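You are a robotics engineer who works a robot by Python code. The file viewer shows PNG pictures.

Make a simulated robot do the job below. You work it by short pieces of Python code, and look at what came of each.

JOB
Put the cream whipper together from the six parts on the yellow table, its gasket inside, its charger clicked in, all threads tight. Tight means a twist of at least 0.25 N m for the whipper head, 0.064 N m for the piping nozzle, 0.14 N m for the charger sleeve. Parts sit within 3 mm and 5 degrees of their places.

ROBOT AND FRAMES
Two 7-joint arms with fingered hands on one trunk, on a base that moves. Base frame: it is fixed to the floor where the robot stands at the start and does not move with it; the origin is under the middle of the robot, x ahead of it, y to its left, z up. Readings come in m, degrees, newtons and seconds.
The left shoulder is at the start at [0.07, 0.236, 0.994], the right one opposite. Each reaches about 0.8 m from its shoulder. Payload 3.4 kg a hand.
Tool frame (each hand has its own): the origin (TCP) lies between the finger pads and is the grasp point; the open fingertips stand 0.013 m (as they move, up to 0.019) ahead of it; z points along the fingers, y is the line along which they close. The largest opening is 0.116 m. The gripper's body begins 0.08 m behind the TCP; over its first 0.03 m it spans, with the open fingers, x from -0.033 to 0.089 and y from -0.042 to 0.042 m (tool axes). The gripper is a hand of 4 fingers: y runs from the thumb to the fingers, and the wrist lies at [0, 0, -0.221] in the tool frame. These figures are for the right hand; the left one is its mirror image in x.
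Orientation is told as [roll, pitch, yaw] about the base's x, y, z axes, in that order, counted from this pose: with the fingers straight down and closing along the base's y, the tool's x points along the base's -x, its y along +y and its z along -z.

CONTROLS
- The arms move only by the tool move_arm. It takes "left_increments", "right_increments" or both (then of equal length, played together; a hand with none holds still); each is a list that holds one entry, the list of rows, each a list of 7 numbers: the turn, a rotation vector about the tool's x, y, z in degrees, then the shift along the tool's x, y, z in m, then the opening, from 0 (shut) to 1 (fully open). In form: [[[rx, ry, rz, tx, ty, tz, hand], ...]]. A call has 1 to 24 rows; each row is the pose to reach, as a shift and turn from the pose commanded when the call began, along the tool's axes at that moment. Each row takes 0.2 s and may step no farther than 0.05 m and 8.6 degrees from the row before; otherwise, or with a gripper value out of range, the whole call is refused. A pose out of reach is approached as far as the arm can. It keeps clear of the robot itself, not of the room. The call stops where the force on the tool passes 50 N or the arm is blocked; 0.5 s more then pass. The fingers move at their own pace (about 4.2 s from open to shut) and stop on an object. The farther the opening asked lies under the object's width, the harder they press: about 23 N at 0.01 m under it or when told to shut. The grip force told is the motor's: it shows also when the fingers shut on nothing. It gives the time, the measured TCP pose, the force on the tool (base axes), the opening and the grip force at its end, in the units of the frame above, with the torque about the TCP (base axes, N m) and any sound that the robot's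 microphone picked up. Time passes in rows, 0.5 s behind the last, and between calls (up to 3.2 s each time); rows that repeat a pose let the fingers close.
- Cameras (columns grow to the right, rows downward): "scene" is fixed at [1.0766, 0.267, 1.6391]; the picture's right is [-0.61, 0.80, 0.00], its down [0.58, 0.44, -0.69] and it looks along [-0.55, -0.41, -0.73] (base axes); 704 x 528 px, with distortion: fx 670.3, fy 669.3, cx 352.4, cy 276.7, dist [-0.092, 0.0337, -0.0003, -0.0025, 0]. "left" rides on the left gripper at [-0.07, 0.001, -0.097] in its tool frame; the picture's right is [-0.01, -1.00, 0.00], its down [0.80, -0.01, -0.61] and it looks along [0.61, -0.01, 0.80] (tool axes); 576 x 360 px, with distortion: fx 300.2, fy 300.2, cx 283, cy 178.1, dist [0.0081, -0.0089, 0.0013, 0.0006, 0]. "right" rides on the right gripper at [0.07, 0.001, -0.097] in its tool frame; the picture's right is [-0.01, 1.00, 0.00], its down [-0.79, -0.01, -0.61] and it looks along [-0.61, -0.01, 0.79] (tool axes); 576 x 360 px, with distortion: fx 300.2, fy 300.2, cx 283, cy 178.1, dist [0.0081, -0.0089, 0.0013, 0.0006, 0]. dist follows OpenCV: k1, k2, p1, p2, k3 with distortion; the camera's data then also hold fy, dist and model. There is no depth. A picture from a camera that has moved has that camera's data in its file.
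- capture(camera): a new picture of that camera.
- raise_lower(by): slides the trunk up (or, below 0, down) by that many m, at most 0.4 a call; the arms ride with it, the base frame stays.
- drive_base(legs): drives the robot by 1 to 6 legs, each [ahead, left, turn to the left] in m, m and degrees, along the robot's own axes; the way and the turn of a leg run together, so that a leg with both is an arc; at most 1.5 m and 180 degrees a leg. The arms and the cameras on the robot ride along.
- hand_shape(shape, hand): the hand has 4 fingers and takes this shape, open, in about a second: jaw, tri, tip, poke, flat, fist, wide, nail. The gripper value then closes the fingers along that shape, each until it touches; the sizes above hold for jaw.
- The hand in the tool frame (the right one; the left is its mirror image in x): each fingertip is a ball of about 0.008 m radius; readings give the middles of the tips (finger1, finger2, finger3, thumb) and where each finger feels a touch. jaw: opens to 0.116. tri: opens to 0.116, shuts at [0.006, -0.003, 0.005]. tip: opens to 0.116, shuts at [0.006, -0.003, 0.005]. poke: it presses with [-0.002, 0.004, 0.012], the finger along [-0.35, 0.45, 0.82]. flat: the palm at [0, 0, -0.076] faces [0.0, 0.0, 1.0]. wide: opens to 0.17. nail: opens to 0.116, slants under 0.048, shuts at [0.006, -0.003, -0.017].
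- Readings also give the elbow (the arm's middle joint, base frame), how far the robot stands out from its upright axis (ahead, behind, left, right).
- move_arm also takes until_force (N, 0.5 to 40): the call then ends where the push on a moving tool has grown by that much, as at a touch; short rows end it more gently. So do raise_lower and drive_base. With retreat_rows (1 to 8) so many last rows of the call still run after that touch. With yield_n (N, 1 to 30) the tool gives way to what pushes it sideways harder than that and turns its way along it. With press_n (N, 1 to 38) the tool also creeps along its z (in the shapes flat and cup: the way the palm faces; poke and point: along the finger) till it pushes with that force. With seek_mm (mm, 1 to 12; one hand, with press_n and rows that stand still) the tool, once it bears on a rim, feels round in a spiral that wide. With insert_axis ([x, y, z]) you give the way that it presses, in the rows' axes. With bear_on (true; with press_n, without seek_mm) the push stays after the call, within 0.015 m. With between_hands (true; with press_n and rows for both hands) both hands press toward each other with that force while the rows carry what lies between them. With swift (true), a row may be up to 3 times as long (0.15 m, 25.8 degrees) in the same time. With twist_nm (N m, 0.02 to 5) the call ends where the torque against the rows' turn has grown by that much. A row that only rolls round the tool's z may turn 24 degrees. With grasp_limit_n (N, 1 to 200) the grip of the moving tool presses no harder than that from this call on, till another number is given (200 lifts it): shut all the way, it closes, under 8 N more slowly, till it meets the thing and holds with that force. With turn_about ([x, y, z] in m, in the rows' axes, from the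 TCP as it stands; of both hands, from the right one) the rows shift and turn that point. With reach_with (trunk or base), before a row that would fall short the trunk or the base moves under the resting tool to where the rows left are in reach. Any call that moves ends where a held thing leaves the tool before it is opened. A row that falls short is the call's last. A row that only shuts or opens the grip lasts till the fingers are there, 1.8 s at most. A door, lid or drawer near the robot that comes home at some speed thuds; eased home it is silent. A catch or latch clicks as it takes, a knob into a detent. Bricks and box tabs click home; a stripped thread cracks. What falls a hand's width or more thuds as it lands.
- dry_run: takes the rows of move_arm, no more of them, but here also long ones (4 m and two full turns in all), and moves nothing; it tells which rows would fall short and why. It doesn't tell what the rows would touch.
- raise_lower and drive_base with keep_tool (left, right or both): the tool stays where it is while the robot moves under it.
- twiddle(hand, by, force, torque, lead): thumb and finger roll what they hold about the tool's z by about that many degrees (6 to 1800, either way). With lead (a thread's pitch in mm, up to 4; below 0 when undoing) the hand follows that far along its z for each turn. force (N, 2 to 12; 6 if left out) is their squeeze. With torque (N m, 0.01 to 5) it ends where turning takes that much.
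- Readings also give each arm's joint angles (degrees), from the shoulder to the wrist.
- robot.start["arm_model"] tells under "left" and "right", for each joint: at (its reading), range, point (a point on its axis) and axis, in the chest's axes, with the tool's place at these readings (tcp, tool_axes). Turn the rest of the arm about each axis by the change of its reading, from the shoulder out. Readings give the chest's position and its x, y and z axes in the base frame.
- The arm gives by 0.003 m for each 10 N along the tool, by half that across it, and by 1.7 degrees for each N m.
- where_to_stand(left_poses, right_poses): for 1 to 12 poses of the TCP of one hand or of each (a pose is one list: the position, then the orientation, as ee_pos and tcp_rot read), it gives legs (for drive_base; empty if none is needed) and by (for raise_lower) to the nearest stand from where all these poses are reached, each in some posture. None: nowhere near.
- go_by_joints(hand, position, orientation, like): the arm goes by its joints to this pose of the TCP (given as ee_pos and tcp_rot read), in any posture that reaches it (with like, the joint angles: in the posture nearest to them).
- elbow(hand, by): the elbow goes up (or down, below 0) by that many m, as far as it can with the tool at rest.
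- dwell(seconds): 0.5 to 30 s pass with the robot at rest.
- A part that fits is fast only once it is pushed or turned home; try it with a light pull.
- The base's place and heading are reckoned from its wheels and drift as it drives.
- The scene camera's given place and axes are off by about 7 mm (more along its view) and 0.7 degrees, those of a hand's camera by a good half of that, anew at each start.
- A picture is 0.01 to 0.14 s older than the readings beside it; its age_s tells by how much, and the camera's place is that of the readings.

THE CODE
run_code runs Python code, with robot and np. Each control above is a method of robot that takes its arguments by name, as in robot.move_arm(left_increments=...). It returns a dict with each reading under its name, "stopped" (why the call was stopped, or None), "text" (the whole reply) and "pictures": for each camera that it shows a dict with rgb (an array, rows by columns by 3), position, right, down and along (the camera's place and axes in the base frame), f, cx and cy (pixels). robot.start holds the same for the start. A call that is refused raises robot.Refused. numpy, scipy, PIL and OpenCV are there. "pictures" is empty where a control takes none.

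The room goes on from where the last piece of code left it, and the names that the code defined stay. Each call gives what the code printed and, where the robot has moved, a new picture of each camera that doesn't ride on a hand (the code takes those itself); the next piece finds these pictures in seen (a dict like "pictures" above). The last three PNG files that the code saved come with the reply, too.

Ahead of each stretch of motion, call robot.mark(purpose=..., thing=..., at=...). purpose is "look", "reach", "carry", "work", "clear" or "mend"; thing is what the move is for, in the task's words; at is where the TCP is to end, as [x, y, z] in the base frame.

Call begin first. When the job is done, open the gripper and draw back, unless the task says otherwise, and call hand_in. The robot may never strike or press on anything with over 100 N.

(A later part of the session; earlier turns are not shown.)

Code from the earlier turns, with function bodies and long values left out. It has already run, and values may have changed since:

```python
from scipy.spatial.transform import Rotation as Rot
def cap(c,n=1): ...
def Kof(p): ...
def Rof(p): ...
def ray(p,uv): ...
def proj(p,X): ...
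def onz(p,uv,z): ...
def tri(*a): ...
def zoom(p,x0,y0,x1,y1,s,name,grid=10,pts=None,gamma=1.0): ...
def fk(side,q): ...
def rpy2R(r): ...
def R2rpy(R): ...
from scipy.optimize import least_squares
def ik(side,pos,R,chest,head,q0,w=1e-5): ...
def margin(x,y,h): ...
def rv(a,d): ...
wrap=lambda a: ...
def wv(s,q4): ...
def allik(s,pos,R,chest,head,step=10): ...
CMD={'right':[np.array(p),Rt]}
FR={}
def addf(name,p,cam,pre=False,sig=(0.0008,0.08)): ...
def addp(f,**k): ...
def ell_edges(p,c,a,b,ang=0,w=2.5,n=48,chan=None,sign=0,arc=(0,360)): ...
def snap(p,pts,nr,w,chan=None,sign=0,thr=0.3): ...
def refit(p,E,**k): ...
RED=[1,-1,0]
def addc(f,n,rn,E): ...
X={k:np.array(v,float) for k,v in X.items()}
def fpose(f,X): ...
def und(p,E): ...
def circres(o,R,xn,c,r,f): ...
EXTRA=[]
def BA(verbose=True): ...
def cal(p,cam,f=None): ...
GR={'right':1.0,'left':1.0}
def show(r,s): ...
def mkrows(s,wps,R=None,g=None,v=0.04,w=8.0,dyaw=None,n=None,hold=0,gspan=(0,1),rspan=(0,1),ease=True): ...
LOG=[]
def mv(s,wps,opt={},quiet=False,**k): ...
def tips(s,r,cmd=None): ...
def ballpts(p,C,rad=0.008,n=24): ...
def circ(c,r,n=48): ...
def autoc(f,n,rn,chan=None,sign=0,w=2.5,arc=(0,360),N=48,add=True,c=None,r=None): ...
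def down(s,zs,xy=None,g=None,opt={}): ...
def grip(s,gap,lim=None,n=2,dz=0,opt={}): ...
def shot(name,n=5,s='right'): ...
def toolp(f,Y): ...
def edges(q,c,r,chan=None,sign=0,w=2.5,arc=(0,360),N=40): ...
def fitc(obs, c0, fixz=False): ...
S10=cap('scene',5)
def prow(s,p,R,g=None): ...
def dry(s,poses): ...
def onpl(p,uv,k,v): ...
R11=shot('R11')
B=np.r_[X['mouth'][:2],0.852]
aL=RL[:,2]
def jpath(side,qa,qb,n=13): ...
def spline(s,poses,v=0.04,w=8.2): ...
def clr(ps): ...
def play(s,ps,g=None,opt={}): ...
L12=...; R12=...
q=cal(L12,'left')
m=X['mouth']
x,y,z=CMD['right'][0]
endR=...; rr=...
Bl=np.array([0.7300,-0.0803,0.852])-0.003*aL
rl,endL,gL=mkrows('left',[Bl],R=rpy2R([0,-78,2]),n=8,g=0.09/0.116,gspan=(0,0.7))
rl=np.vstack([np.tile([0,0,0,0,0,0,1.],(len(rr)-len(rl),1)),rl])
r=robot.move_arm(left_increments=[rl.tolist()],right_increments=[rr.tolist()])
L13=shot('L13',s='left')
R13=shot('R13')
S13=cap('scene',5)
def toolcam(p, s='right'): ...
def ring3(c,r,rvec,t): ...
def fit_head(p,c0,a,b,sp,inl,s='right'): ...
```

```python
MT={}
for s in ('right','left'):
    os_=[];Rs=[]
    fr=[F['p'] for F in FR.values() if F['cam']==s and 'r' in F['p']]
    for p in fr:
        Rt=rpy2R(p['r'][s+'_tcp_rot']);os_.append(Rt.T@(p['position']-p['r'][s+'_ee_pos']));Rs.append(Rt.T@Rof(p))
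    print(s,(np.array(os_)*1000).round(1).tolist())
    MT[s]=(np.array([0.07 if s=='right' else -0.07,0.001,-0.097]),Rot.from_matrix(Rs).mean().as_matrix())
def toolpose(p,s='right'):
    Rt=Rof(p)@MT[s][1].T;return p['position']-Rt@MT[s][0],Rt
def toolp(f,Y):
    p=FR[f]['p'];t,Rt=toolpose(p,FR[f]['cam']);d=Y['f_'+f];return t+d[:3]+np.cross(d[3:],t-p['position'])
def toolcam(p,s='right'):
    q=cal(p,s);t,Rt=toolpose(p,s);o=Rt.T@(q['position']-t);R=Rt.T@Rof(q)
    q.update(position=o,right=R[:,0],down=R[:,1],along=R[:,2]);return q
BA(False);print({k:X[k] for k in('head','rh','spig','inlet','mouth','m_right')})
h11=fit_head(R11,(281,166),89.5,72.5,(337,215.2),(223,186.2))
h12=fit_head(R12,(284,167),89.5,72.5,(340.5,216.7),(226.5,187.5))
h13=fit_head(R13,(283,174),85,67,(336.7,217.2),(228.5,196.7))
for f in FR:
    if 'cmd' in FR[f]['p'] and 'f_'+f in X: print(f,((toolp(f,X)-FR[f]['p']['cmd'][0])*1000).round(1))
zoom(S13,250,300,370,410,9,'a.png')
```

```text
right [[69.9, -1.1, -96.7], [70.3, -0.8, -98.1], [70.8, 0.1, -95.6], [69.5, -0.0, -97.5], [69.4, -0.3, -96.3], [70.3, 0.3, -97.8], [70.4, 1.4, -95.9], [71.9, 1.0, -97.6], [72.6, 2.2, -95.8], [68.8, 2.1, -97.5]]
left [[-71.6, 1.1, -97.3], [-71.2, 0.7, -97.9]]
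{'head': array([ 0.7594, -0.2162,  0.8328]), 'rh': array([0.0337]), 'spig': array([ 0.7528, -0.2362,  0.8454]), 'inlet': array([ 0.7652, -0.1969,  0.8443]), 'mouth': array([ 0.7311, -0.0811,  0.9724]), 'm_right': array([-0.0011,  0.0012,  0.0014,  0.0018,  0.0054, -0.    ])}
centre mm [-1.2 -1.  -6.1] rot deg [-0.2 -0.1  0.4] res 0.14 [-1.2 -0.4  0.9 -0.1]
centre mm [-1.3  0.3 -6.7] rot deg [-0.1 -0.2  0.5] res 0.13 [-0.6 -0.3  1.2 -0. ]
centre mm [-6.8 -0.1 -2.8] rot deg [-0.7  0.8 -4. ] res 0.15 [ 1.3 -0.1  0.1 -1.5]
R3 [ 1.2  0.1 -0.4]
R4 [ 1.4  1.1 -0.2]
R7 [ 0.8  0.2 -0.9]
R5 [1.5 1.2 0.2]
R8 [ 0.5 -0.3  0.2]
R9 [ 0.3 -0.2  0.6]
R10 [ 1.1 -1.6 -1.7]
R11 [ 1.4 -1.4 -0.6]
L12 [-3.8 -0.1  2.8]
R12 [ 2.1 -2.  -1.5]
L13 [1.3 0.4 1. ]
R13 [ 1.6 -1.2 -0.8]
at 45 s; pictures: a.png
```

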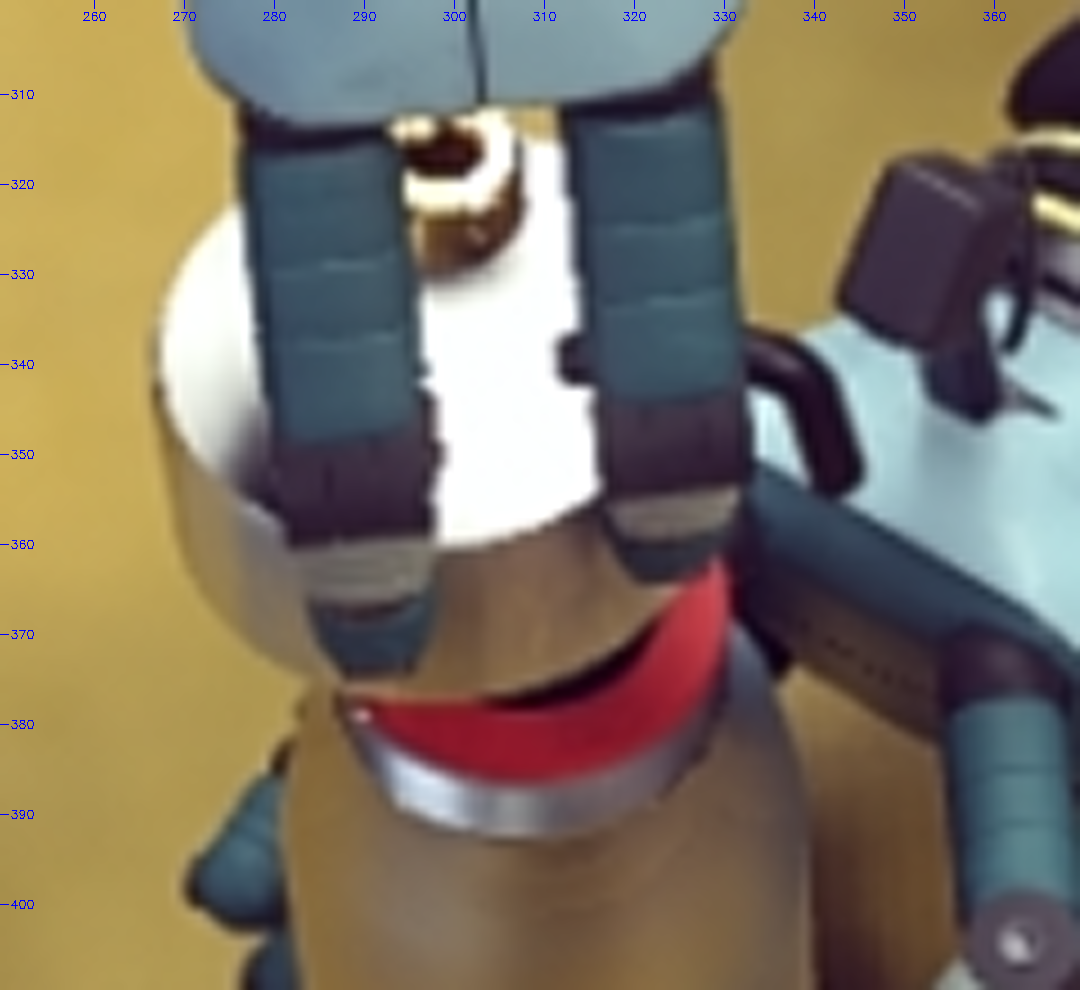

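```python
Sx=cap('scene',4);Rx=cap('right',4);print('change',np.abs(Rx['rgb'][60:240,200:370].astype(int)-R13['rgb'][60:240,200:370]).mean())
autoc('R13','gask2','rg',RED,-1,w=5,arc=(112,190),N=24,c=X['mouth']+[0,0,0.003]);X['gask2']=X['mouth']+[0,0,0.003]
addf('S10',S10,'scene');autoc('S10','gask2','rgi',[1,0,0],1);autoc('S10','gask2','rg',RED,-1,arc=(140,310))
EXTRA.append(lambda Y,ps:(Y['gask2']-Y['mouth']-[0,0,0.0028])/[0.001,0.001,0.0005])
X['inl13']=np.array([0.72,-0.1,1.05]);addf('S13',S13,'scene');addp('S13',inl13=(298.6,316.2));addp('R13',inl13=(228.5,196.7))
t,Rt=toolpose(R13);X['hd13']=t+Rt@h13[:3]
autoc('R13','hd13','rh',[0,-1,1.],-1,w=3,arc=(130,200),N=16);autoc('R13','hd13','rh',[0,-1,1.],-1,w=3,arc=(270,345),N=16)
autoc('S13','hd13','rh',[0,0,1.],-1,w=3,arc=(280,335),N=12);autoc('S13','hd13','rh',[0,0,1.],-1,w=3,arc=(48,80),N=10)
BA(False)
print({k:X[k] for k in('hd13','inl13','gask2','mouth','f_R13')});print(X['hd13']-X['mouth'],X['hd13']-toolp('R13',X),X['inl13']-X['hd13'])
q=cal(S13,'scene');zoom(q,250,300,370,410,9,'a.png',pts=proj(q,np.vstack([circ(X['hd13'],X['rh'][0]),circ(X['hd13']-[0,0,0.03],0.036)])))
q=cal(R13,'right','R13');zoom(q,170,30,400,260,4,'b.png',pts=proj(q,np.vstack([circ(X['hd13'],X['rh'][0]),circ(X['hd13']-[0,0,0.03],0.036),circ(X['gask2'],0.0264)])))
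```

```text
change 1.835479302832244
{'hd13': array([ 0.7372, -0.0884,  1.0351]), 'inl13': array([ 0.7201, -0.0992,  1.0473]), 'gask2': array([ 0.7304, -0.0808,  0.9757]), 'mouth': array([ 0.7311, -0.0809,  0.9726]), 'f_R13': array([ 0.    , -0.0006, -0.0005, -0.0004,  0.0002, -0.0001])}
[ 0.0061 -0.0074  0.0625] [ 0.0053 -0.0057  0.0014] [-0.0171 -0.0108  0.0122]
at 45 s; pictures: a.png, b.png
```

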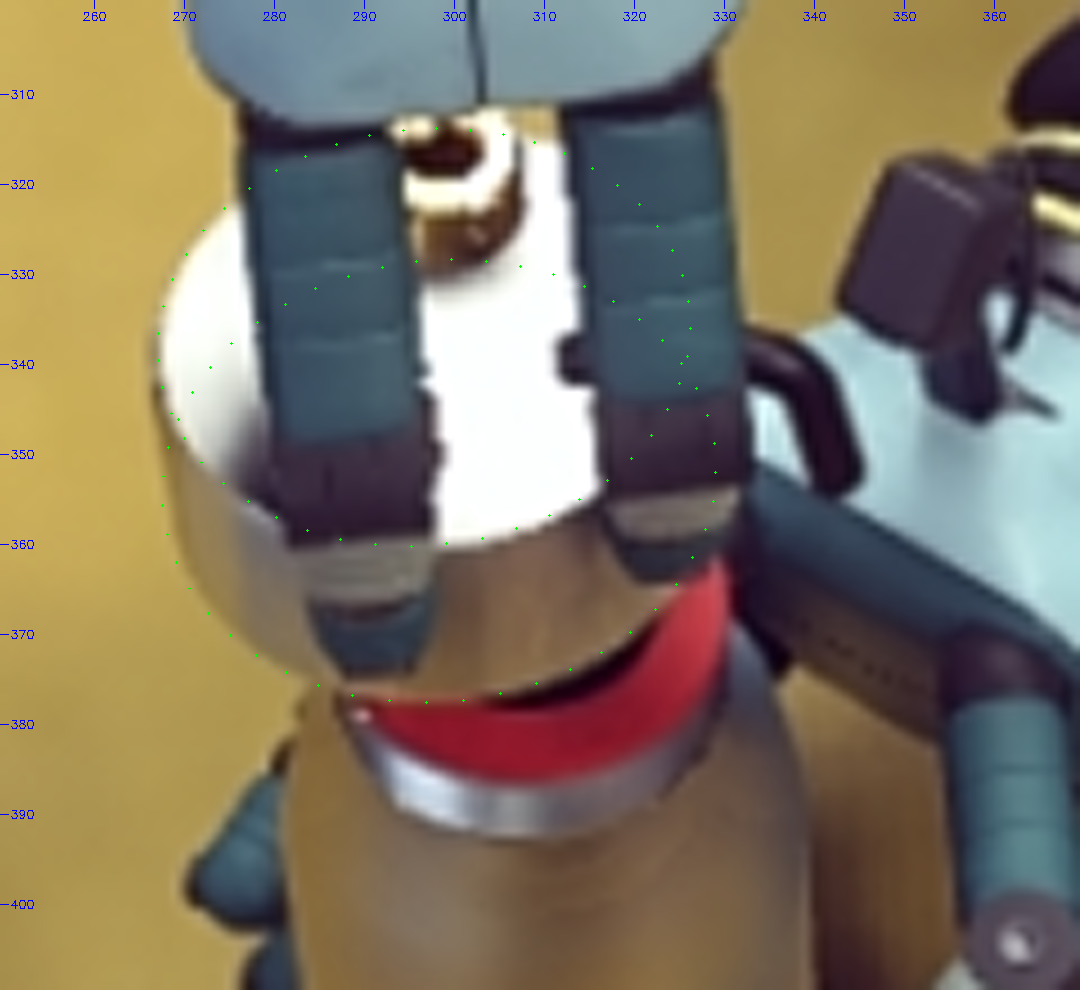

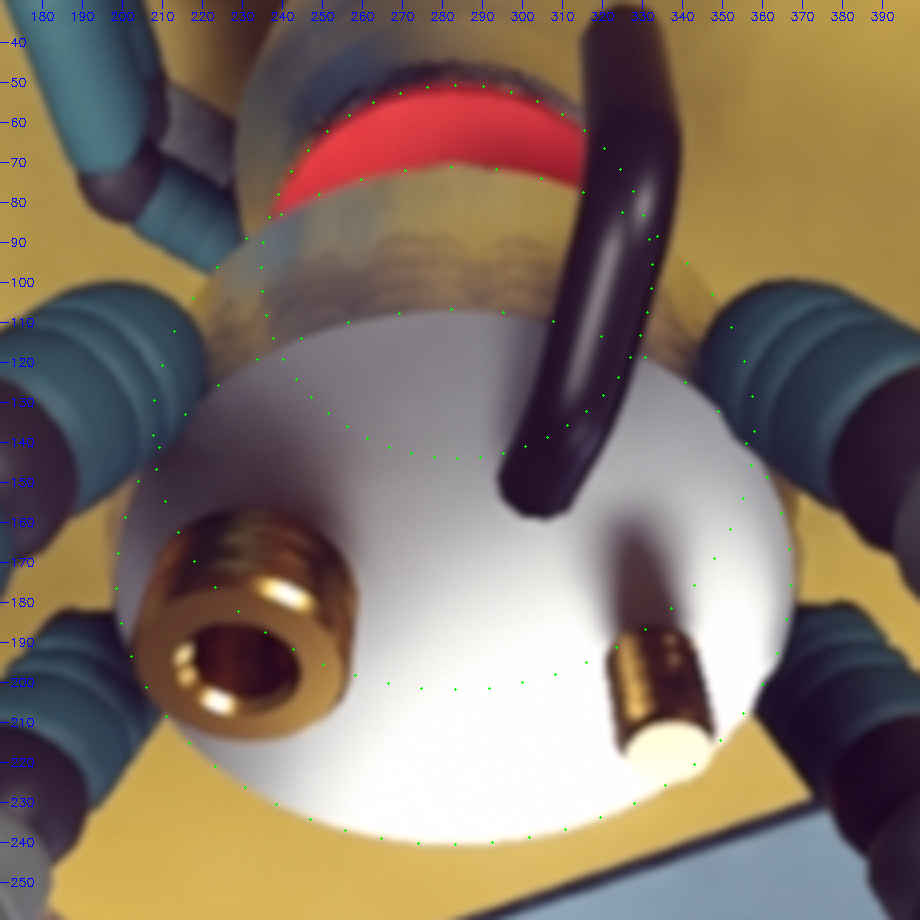

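```python
r=mv('right',CMD['right'][0]+[-0.0063,0.0074,-0.023],n=4,quiet=True);print(r['t'],r['right_fingertips'],r['right_contact_force'])
R14=shot('R14');S14=cap('scene',5)
hp=X['hd13']+[-0.0063,0.0074,-0.023]
q=cal(S14,'scene');zoom(q,250,300,370,410,9,'a.png',pts=proj(q,np.vstack([circ(hp,X['rh'][0]),circ(hp-[0,0,0.03],0.036)])))
q=cal(R13,'right','R13');zoom(R14,170,30,400,260,4,'b.png',pts=proj(q,np.vstack([circ(X['hd13'],X['rh'][0]),circ(X['hd13']-[0,0,0.03],0.036)])))
```

```text
rows 4 meas-cmd mm [ 0.  -1.8 -0.2]
46.7 [[0.0194, 0.0297, 0.0041], [-0.0186, 0.0383, 0.0053], [-0.0185, -0.0393, 0.0051], [0.0195, -0.0297, 0.0041]] [-0.2, 0.2, -2.3]
at 47 s; pictures: scene, a.png, b.png
```

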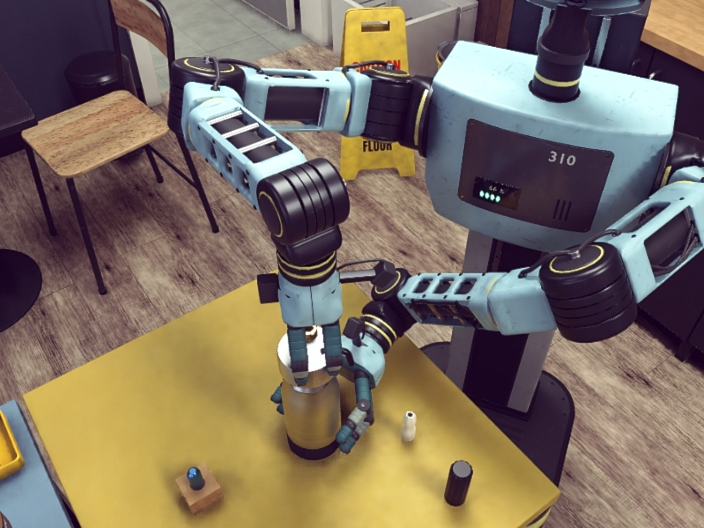

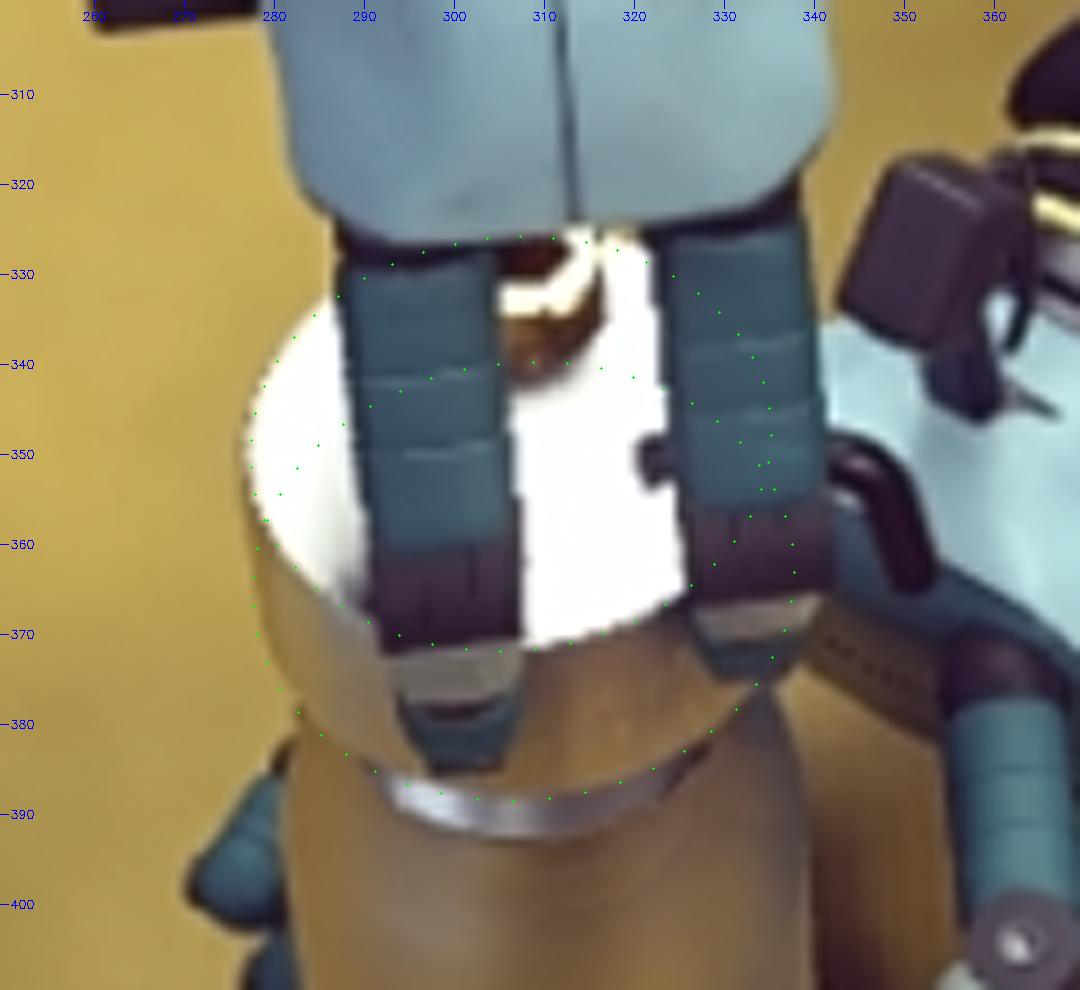

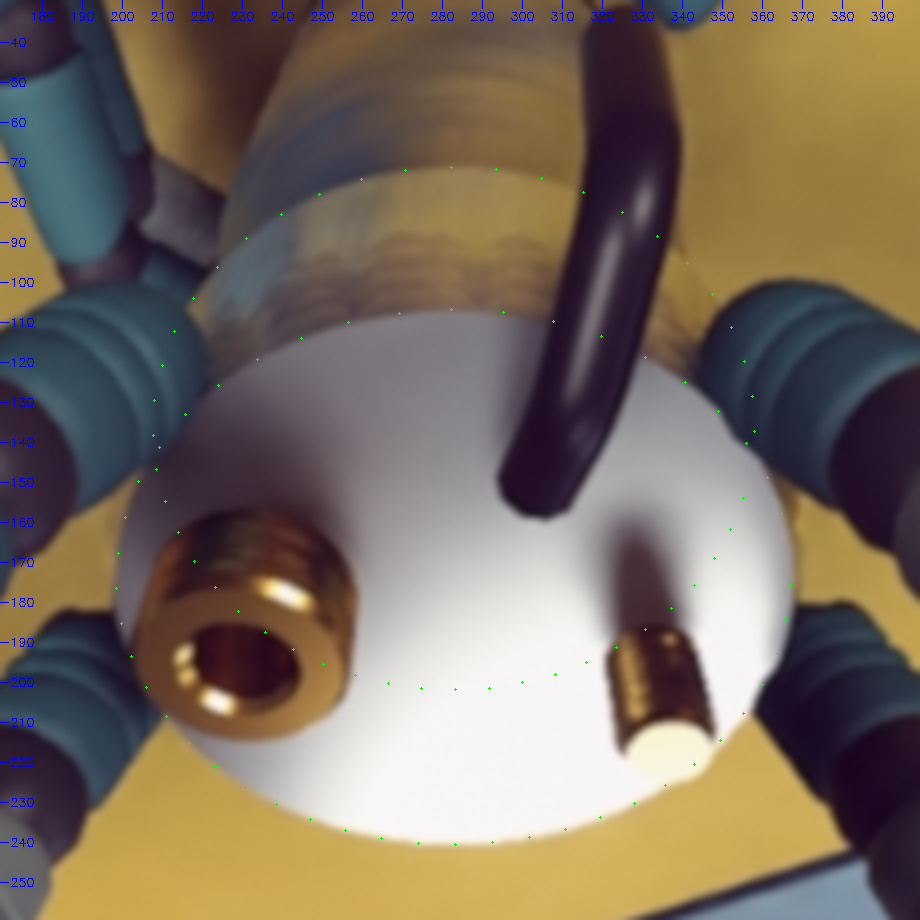

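```python
p0=CMD['right'][0].copy();print(p0)
r=down('right',list(p0[2]-0.0013*np.arange(1,25)),xy=p0[:2]+[-0.0003,0.0005],opt=dict(until_force=4))
R15=shot('R15');S15=cap('scene',5)
hp=X['hd13']+[-0.0063,0.0074,-0.023+CMD['right'][0][2]-p0[2]];print(hp)
q=cal(S15,'scene');zoom(q,250,310,370,420,9,'a.png',pts=proj(q,np.vstack([circ(hp,X['rh'][0]),circ(hp-[0,0,0.03],0.036)])))
q=cal(R13,'right','R13');zoom(R15,170,30,400,260,4,'b.png',pts=proj(q,np.vstack([circ(X['hd13'],X['rh'][0]),circ(X['hd13']-[0,0,0.03],0.036)])))
```

```text
[ 0.724  -0.0734  1.012 ]
t 50.6 stopped: stopped in row 17 (right hand): the force on the tool changed by as much as was asked; the commanded pose now lies on the row's line, as far along as the tool got
   right_ee_pos: [0.7248, -0.073, 0.9934]
   right_tcp_rot: [-0.2, -0.1, -45.1]
   right_contact_force: [0.3, 0.3, 0.1]
   right_ft_torque: [-0.02, -0.03, 0.01]
   right_finger_gap: 0.051
   right_grip_force: 19.9
   right_shape: jaw
   right_fingertips: [[0.0194, 0.0297, 0.0041], [-0.0186, 0.0383, 0.0053], [-0.0185, -0.0393, 0.0051], [0.0195, -0.0297, 0.0041]]
   right_touch: [[0.0148, 0.0268, 0.0043], [-0.0175, 0.0349, 0.0051], [-0.0176, -0.0335, 0.0051], [0.0161, -0.0265, 0.0045]]
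   right_joint angles: [112.1, 43.3, -96.0, 99.7, -72.8, 96.6, -154.6]
   right joints allow a turn about the tool's z of: [340.0, -10.0]
   chest position: [0.2352, -0.0202, 1.095]
   stopped in row 17 (right hand): the force on the tool changed by as much as was asked; the commanded pose now lies on the row's line, as far along as the tool got
[ 0.7309 -0.081   0.9935]
at 51 s; pictures: scene, a.png, b.png
```

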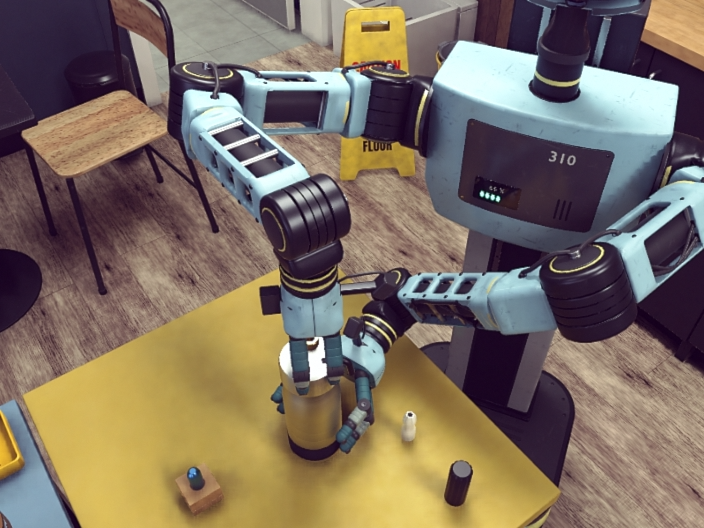

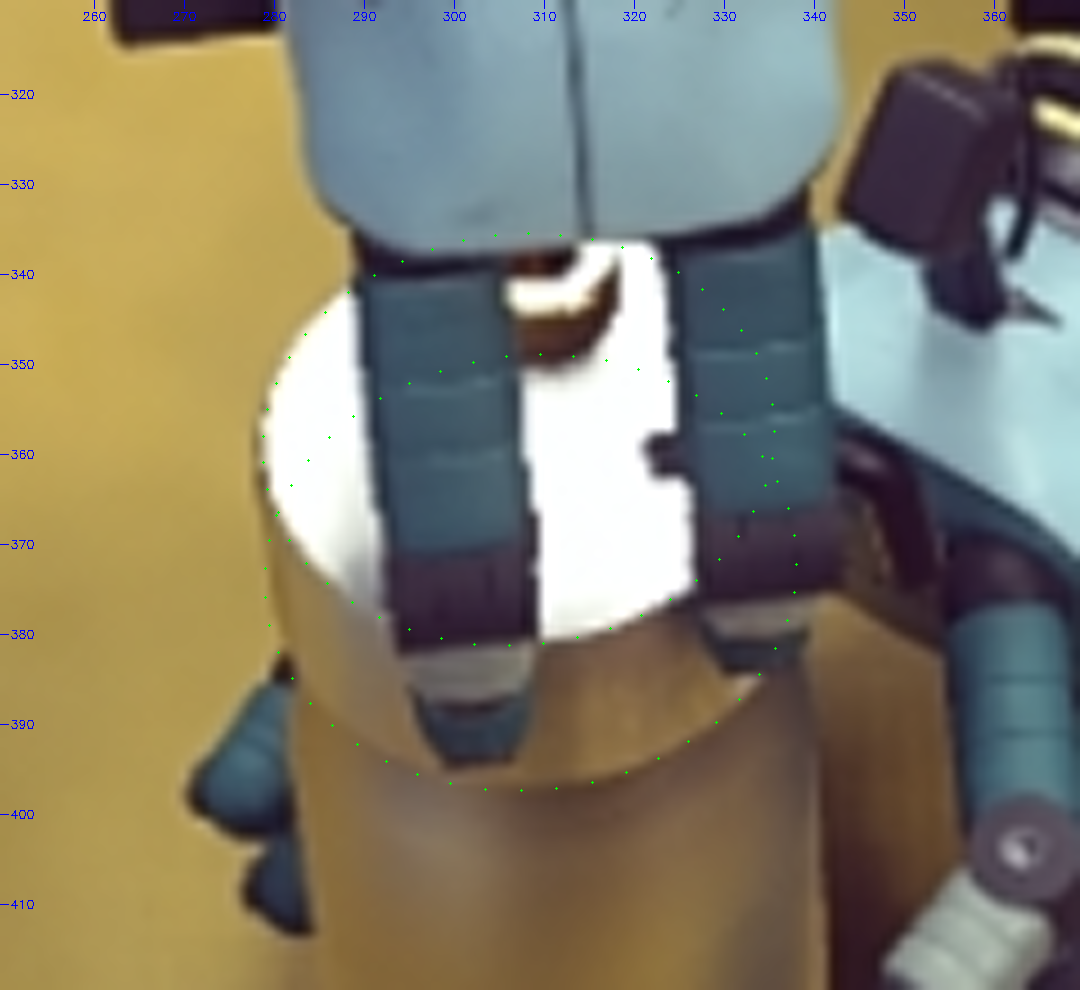

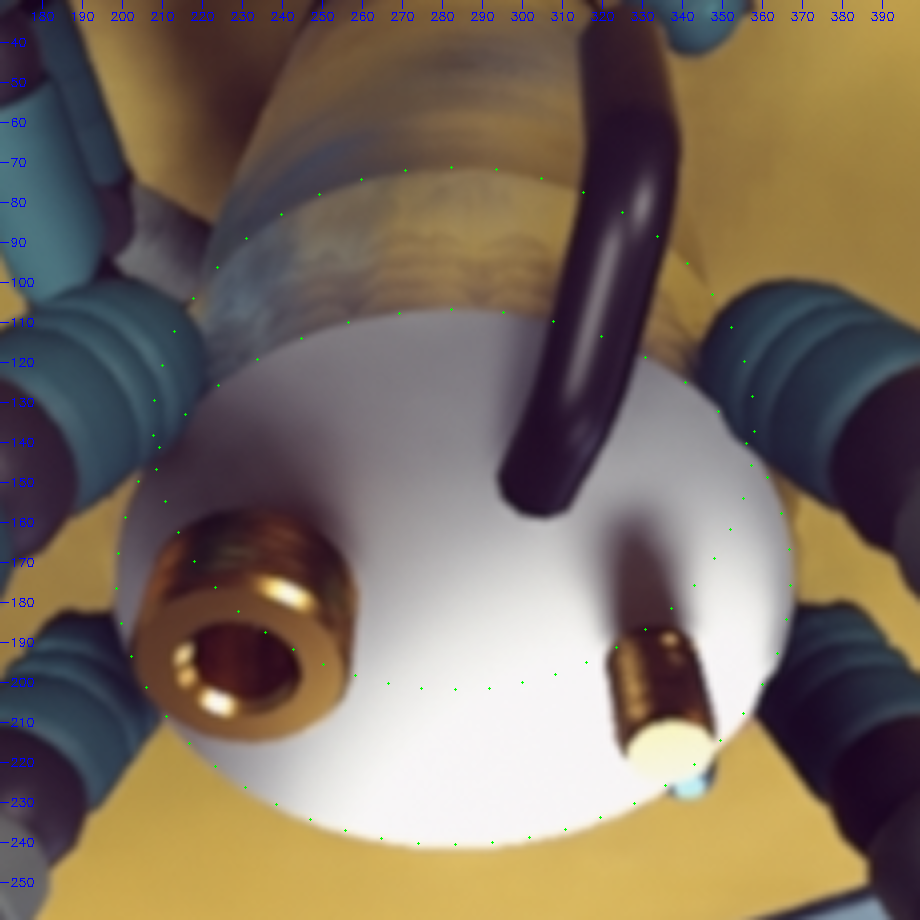

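```python
robot.mark(purpose="reach",thing="whipper bottle",at=CMD['left'][0].tolist())
r=grip('left',0.061,n=2);print(r['right_contact_force'],r['right_ft_torque'])
def turn(s,deg,step,opt={},about=None,pitch=0,hold=0,g=None):
    n=int(np.ceil(abs(deg)/step-1e-6));a=np.linspace(0,deg,n+1)[1:];g=GR[s] if g is None else g
    rows=[[0,0,float(x),0,0,float(pitch*x/360),g] for x in a];rows+=rows[-1:]*hold;o=dict(opt)
    if about is not None: o['turn_about']=list(about)
    q7=LOG[-1][s+'_joint angles'][6]
    r=robot.move_arm(**{s+'_increments':[rows]},**o);LOG.append(r);GR[s]=g;show(r,s)
    p0,R0_=CMD[s];d=deg
    if r['stopped']:
        d=Rot.from_matrix(R0_.T@rpy2R(r[s+'_tcp_rot'])).as_rotvec(degrees=True)[2];dq=r[s+'_joint angles'][6]-q7;d+=360*np.round((dq-d)/360)
    R1_=R0_@rv([0,0,1],d);ab=np.zeros(3) if about is None else np.array(about)
    p1=p0+R0_@ab-R1_@ab+R0_[:,2]*pitch*d/360
    if 'press_n' in o: p1[2]=r[s+'_ee_pos'][2]
    CMD[s]=[p1,R1_];print('   turned',round(d,1),'meas-cmd',((r[s+'_ee_pos']-p1)*1000).round(1),'left F,T',r['left_contact_force'],r['left_ft_torque']);return r
robot.mark(purpose="work",thing="whipper head",at=[0.731,-0.081,0.99])
r=turn('right',170,8.5,opt=dict(press_n=3,twist_nm=0.18,grasp_limit_n=12),about=[-0.0076,0,0])
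R16=shot('R16');S16=cap('scene',5)
zoom(S16,250,310,380,470,6,'a.png');zoom(R16,130,0,440,280,3,'b.png',20)
```

```text
t 52.2 stopped: None
   left_ee_pos: [0.729, -0.0796, 0.8525]
   left_tcp_rot: [1.6, -77.8, 0.6]
   left_contact_force: [1.4, -0.2, 0.9]
   left_mean force: [0.89, 0.34, 0.0]
   left_ft_torque: [0.01, 0.06, 0.03]
   left_finger_gap: 0.0653
   left_grip_force: 10.3
   left_shape: jaw
   left_fingertips: [[-0.019, 0.0426, 0.0056], [0.0192, 0.0424, 0.0054], [0.0192, -0.0398, 0.0054], [-0.0186, -0.0409, 0.0034]]
   left_touch: [[-0.018, 0.0359, 0.0043], [0.0195, 0.0373, 0.0035], [0.0187, -0.0356, 0.0049], [-0.0181, -0.035, 0.0033]]
   left_joint angles: [89.6, -22.7, -125.7, 87.9, -164.0, 90.1, 36.2]
   left joints allow a turn about the tool's z of: [210.0, -130.0]
   chest position: [0.2354, -0.0201, 1.095]
[0.0, 1.1, 0.0] [-0.08, 0.0, 0.0]
t 56.8 stopped: None
   right_ee_pos: [0.7347, -0.0832, 0.9916]
   right_tcp_rot: [-0.2, -0.1, 145.2]
   right_contact_force: [-0.3, -1.8, -0.9]
   right_ft_torque: [-0.01, -0.05, 0.03]
   right_finger_gap: 0.0521
   right_grip_force: 12.3
   right_shape: jaw
   right_fingertips: [[0.0192, 0.031, 0.0047], [-0.0188, 0.0389, 0.0042], [-0.0187, -0.0391, 0.0034], [0.0186, -0.0313, 0.0039]]
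   right_touch: [[0.015, 0.0268, 0.0045], [-0.0164, 0.0345, 0.0045], [-0.0172, -0.0356, 0.0038], [0.0152, -0.0271, 0.0033]]
   right_joint angles: [117.4, 43.7, -103.4, 98.2, -69.9, 93.0, 11.3]
   right joints allow a turn about the tool's z of: [170.0, -180.0]
   chest position: [0.2353, -0.0205, 1.095]
   turned 170 meas-cmd [-0.6 -0.6  0. ] left F,T [0.1, 0.3, -0.1] [-0.06, 0.04, -0.04]
at 57 s; pictures: scene, a.png, b.png
```

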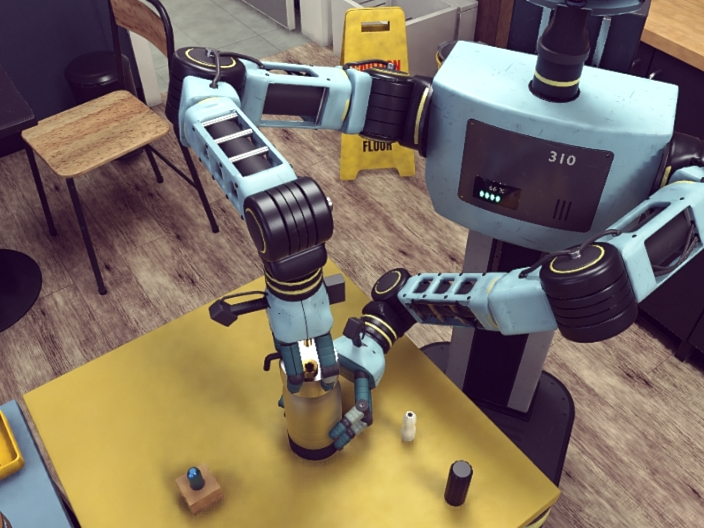

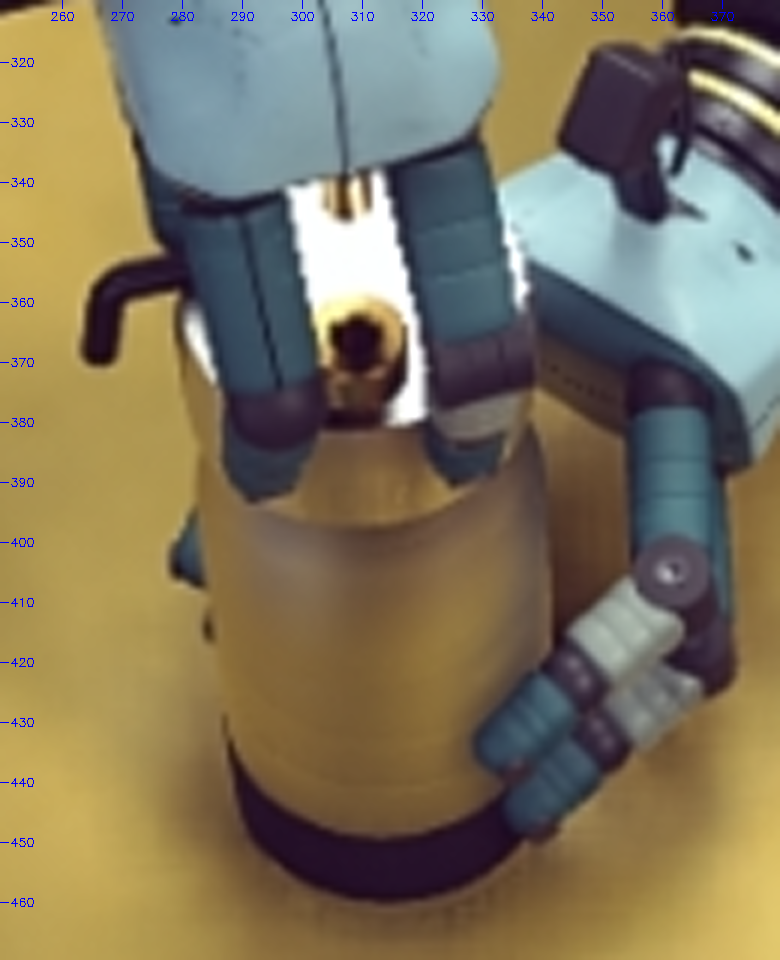

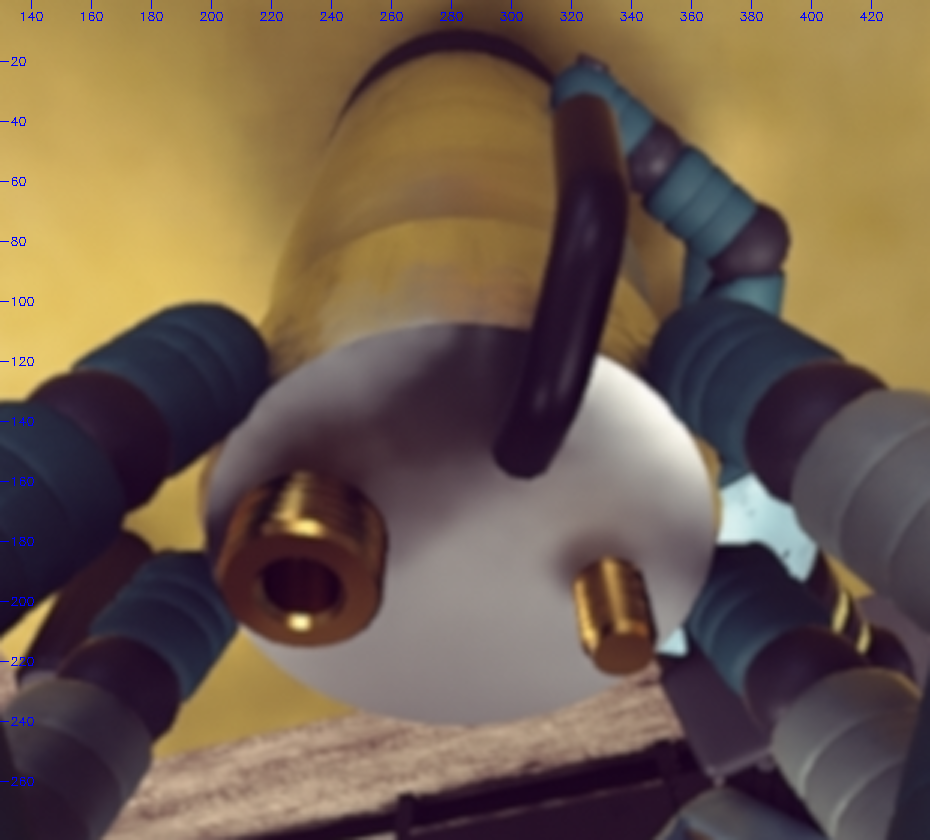

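```python
r=turn('right',157,8.3,opt=dict(press_n=3,twist_nm=0.18),about=[-0.0076,0,0]);print(r['left_grip_force'])
R17=shot('R17');S17=cap('scene',5)
zoom(S17,250,310,380,470,6,'a.png');zoom(R17,130,0,440,280,3,'b.png',20)
```

```text
t 61.2 stopped: None
   right_ee_pos: [0.723, -0.0771, 0.9909]
   right_tcp_rot: [-0.2, 0.0, -12.1]
   right_contact_force: [-2.0, -0.2, 1.8]
   right_ft_torque: [-0.09, 0.06, 0.08]
   right_finger_gap: 0.052
   right_grip_force: 11.9
   right_shape: jaw
   right_fingertips: [[0.0192, 0.031, 0.0047], [-0.0188, 0.0389, 0.0042], [-0.0187, -0.0391, 0.0034], [0.0186, -0.0313, 0.0039]]
   right_touch: [[0.0146, 0.0264, 0.004], [-0.0157, 0.0352, 0.0049], [-0.0175, -0.0348, 0.0033], [0.0157, -0.0267, 0.0043]]
   right_joint angles: [125.8, 41.5, -113.2, 100.7, -64.2, 87.7, 169.0]
   right joints allow a turn about the tool's z of: [10.0, -340.0]
   chest position: [0.2349, -0.0204, 1.0951]
   turned 157 meas-cmd [ 1.4 -0.4  0. ] left F,T [1.5, 0.2, -0.2] [0.01, 0.04, -0.03]
10.0
at 61 s; pictures: scene, a.png, b.png
```

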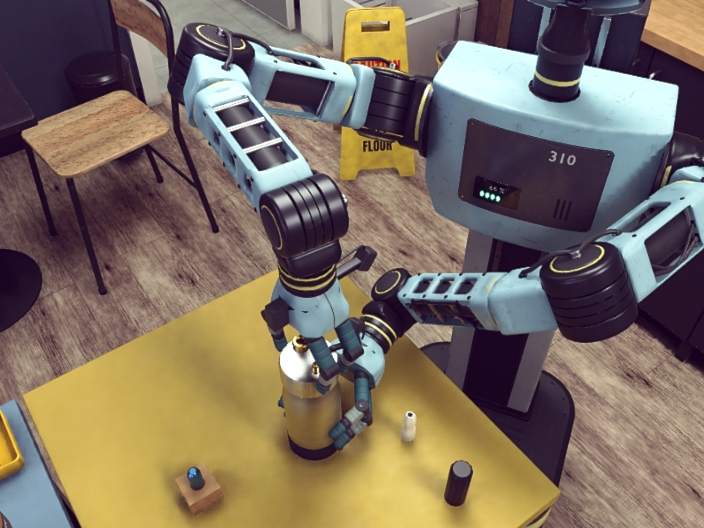

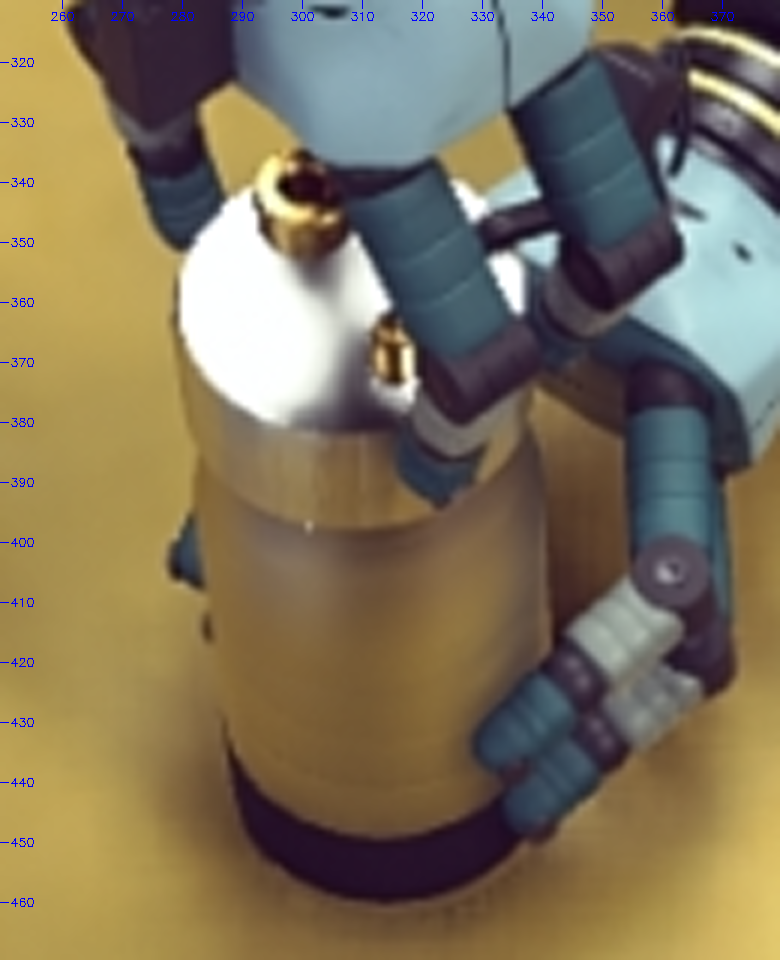

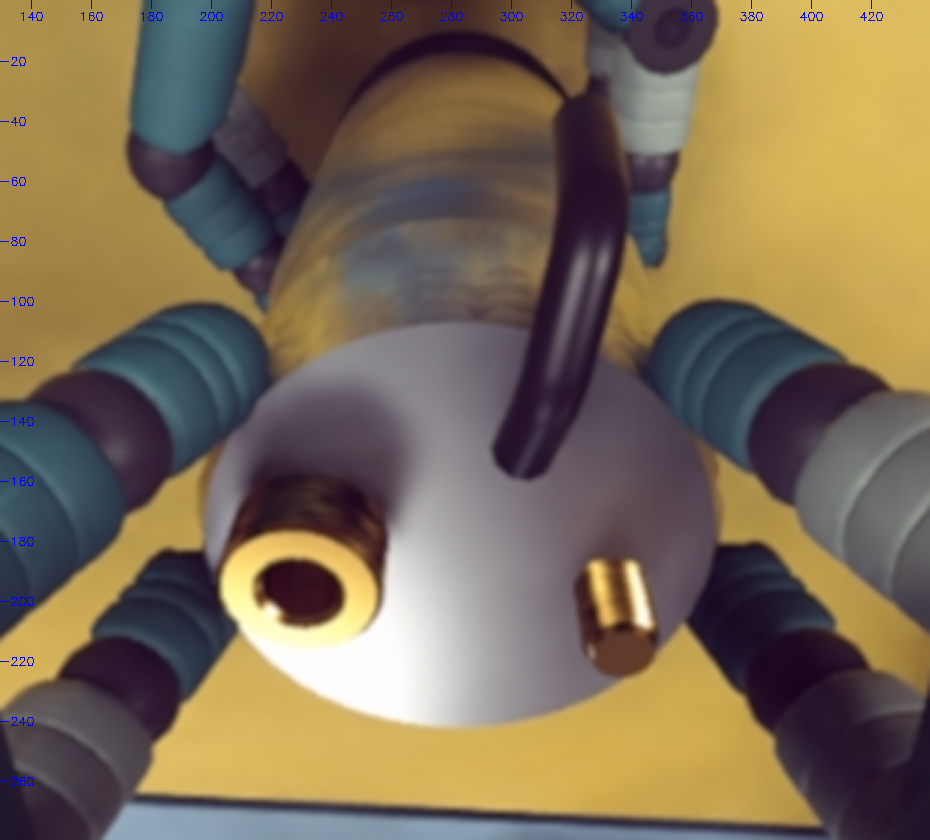

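```python
AX=(CMD['right'][0]+CMD['right'][1]@[-0.0076,0,0])[:2]+[0,-0.0003];print(AX)
def rewind(s,deg,gap,zup,xy,zend):
    p0,R0_=CMD[s];g=gap/0.116;rows=[];sg=np.sign(deg)
    def add(a,p): rows.append([0,0,float(a),*((np.array(p)-p0)@R0_).tolist(),g])
    add(0,p0);top=np.r_[xy,zup];end=np.r_[xy,zend]
    add(sg*3,(p0+top)/2);add(sg*11,top);n=int(np.ceil((abs(deg)-24)/23.5))
    for a in np.linspace(sg*11,deg-sg*13,n+1)[1:]: add(a,top)
    add(deg-sg*5,top+(end-top)*0.4);add(deg-sg*1,top+(end-top)*0.8);add(deg,end)
    r=robot.move_arm(**{s+'_increments':[rows]});LOG.append(r);GR[s]=g;CMD[s]=[end,R0_@rv([0,0,1],deg)];show(r,s);return r
robot.mark(purpose="reach",thing="whipper head",at=[0.7305,-0.080,0.985])
r=rewind('right',-330,0.074,1.021,AX,0.985)
R18=shot('R18');S18=cap('scene',5)
zoom(S18,250,310,380,470,6,'a.png');zoom(R18,130,0,440,280,3,'b.png',20)
```

```text
[ 0.7291 -0.0786]
t 67.1 stopped: None
   right_ee_pos: [0.7289, -0.0803, 0.9843]
   right_tcp_rot: [0.1, 0.1, -41.8]
   right_contact_force: [0.3, 0.7, -0.9]
   right_ft_torque: [0.0, -0.03, -0.01]
   right_finger_gap: 0.075
   right_grip_force: 0.0
   right_shape: jaw
   right_fingertips: [[0.0186, 0.0449, 0.0042], [-0.0186, 0.0448, 0.004], [-0.0191, -0.0449, 0.0041], [0.0191, -0.0448, 0.0045]]
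   right_joint angles: [101.5, 44.5, -84.6, 99.8, -79.4, 101.8, -157.7]
   right joints allow a turn about the tool's z of: [330.0, -10.0]
   chest position: [0.2355, -0.0205, 1.0952]
at 67 s; pictures: scene, a.png, b.png
```

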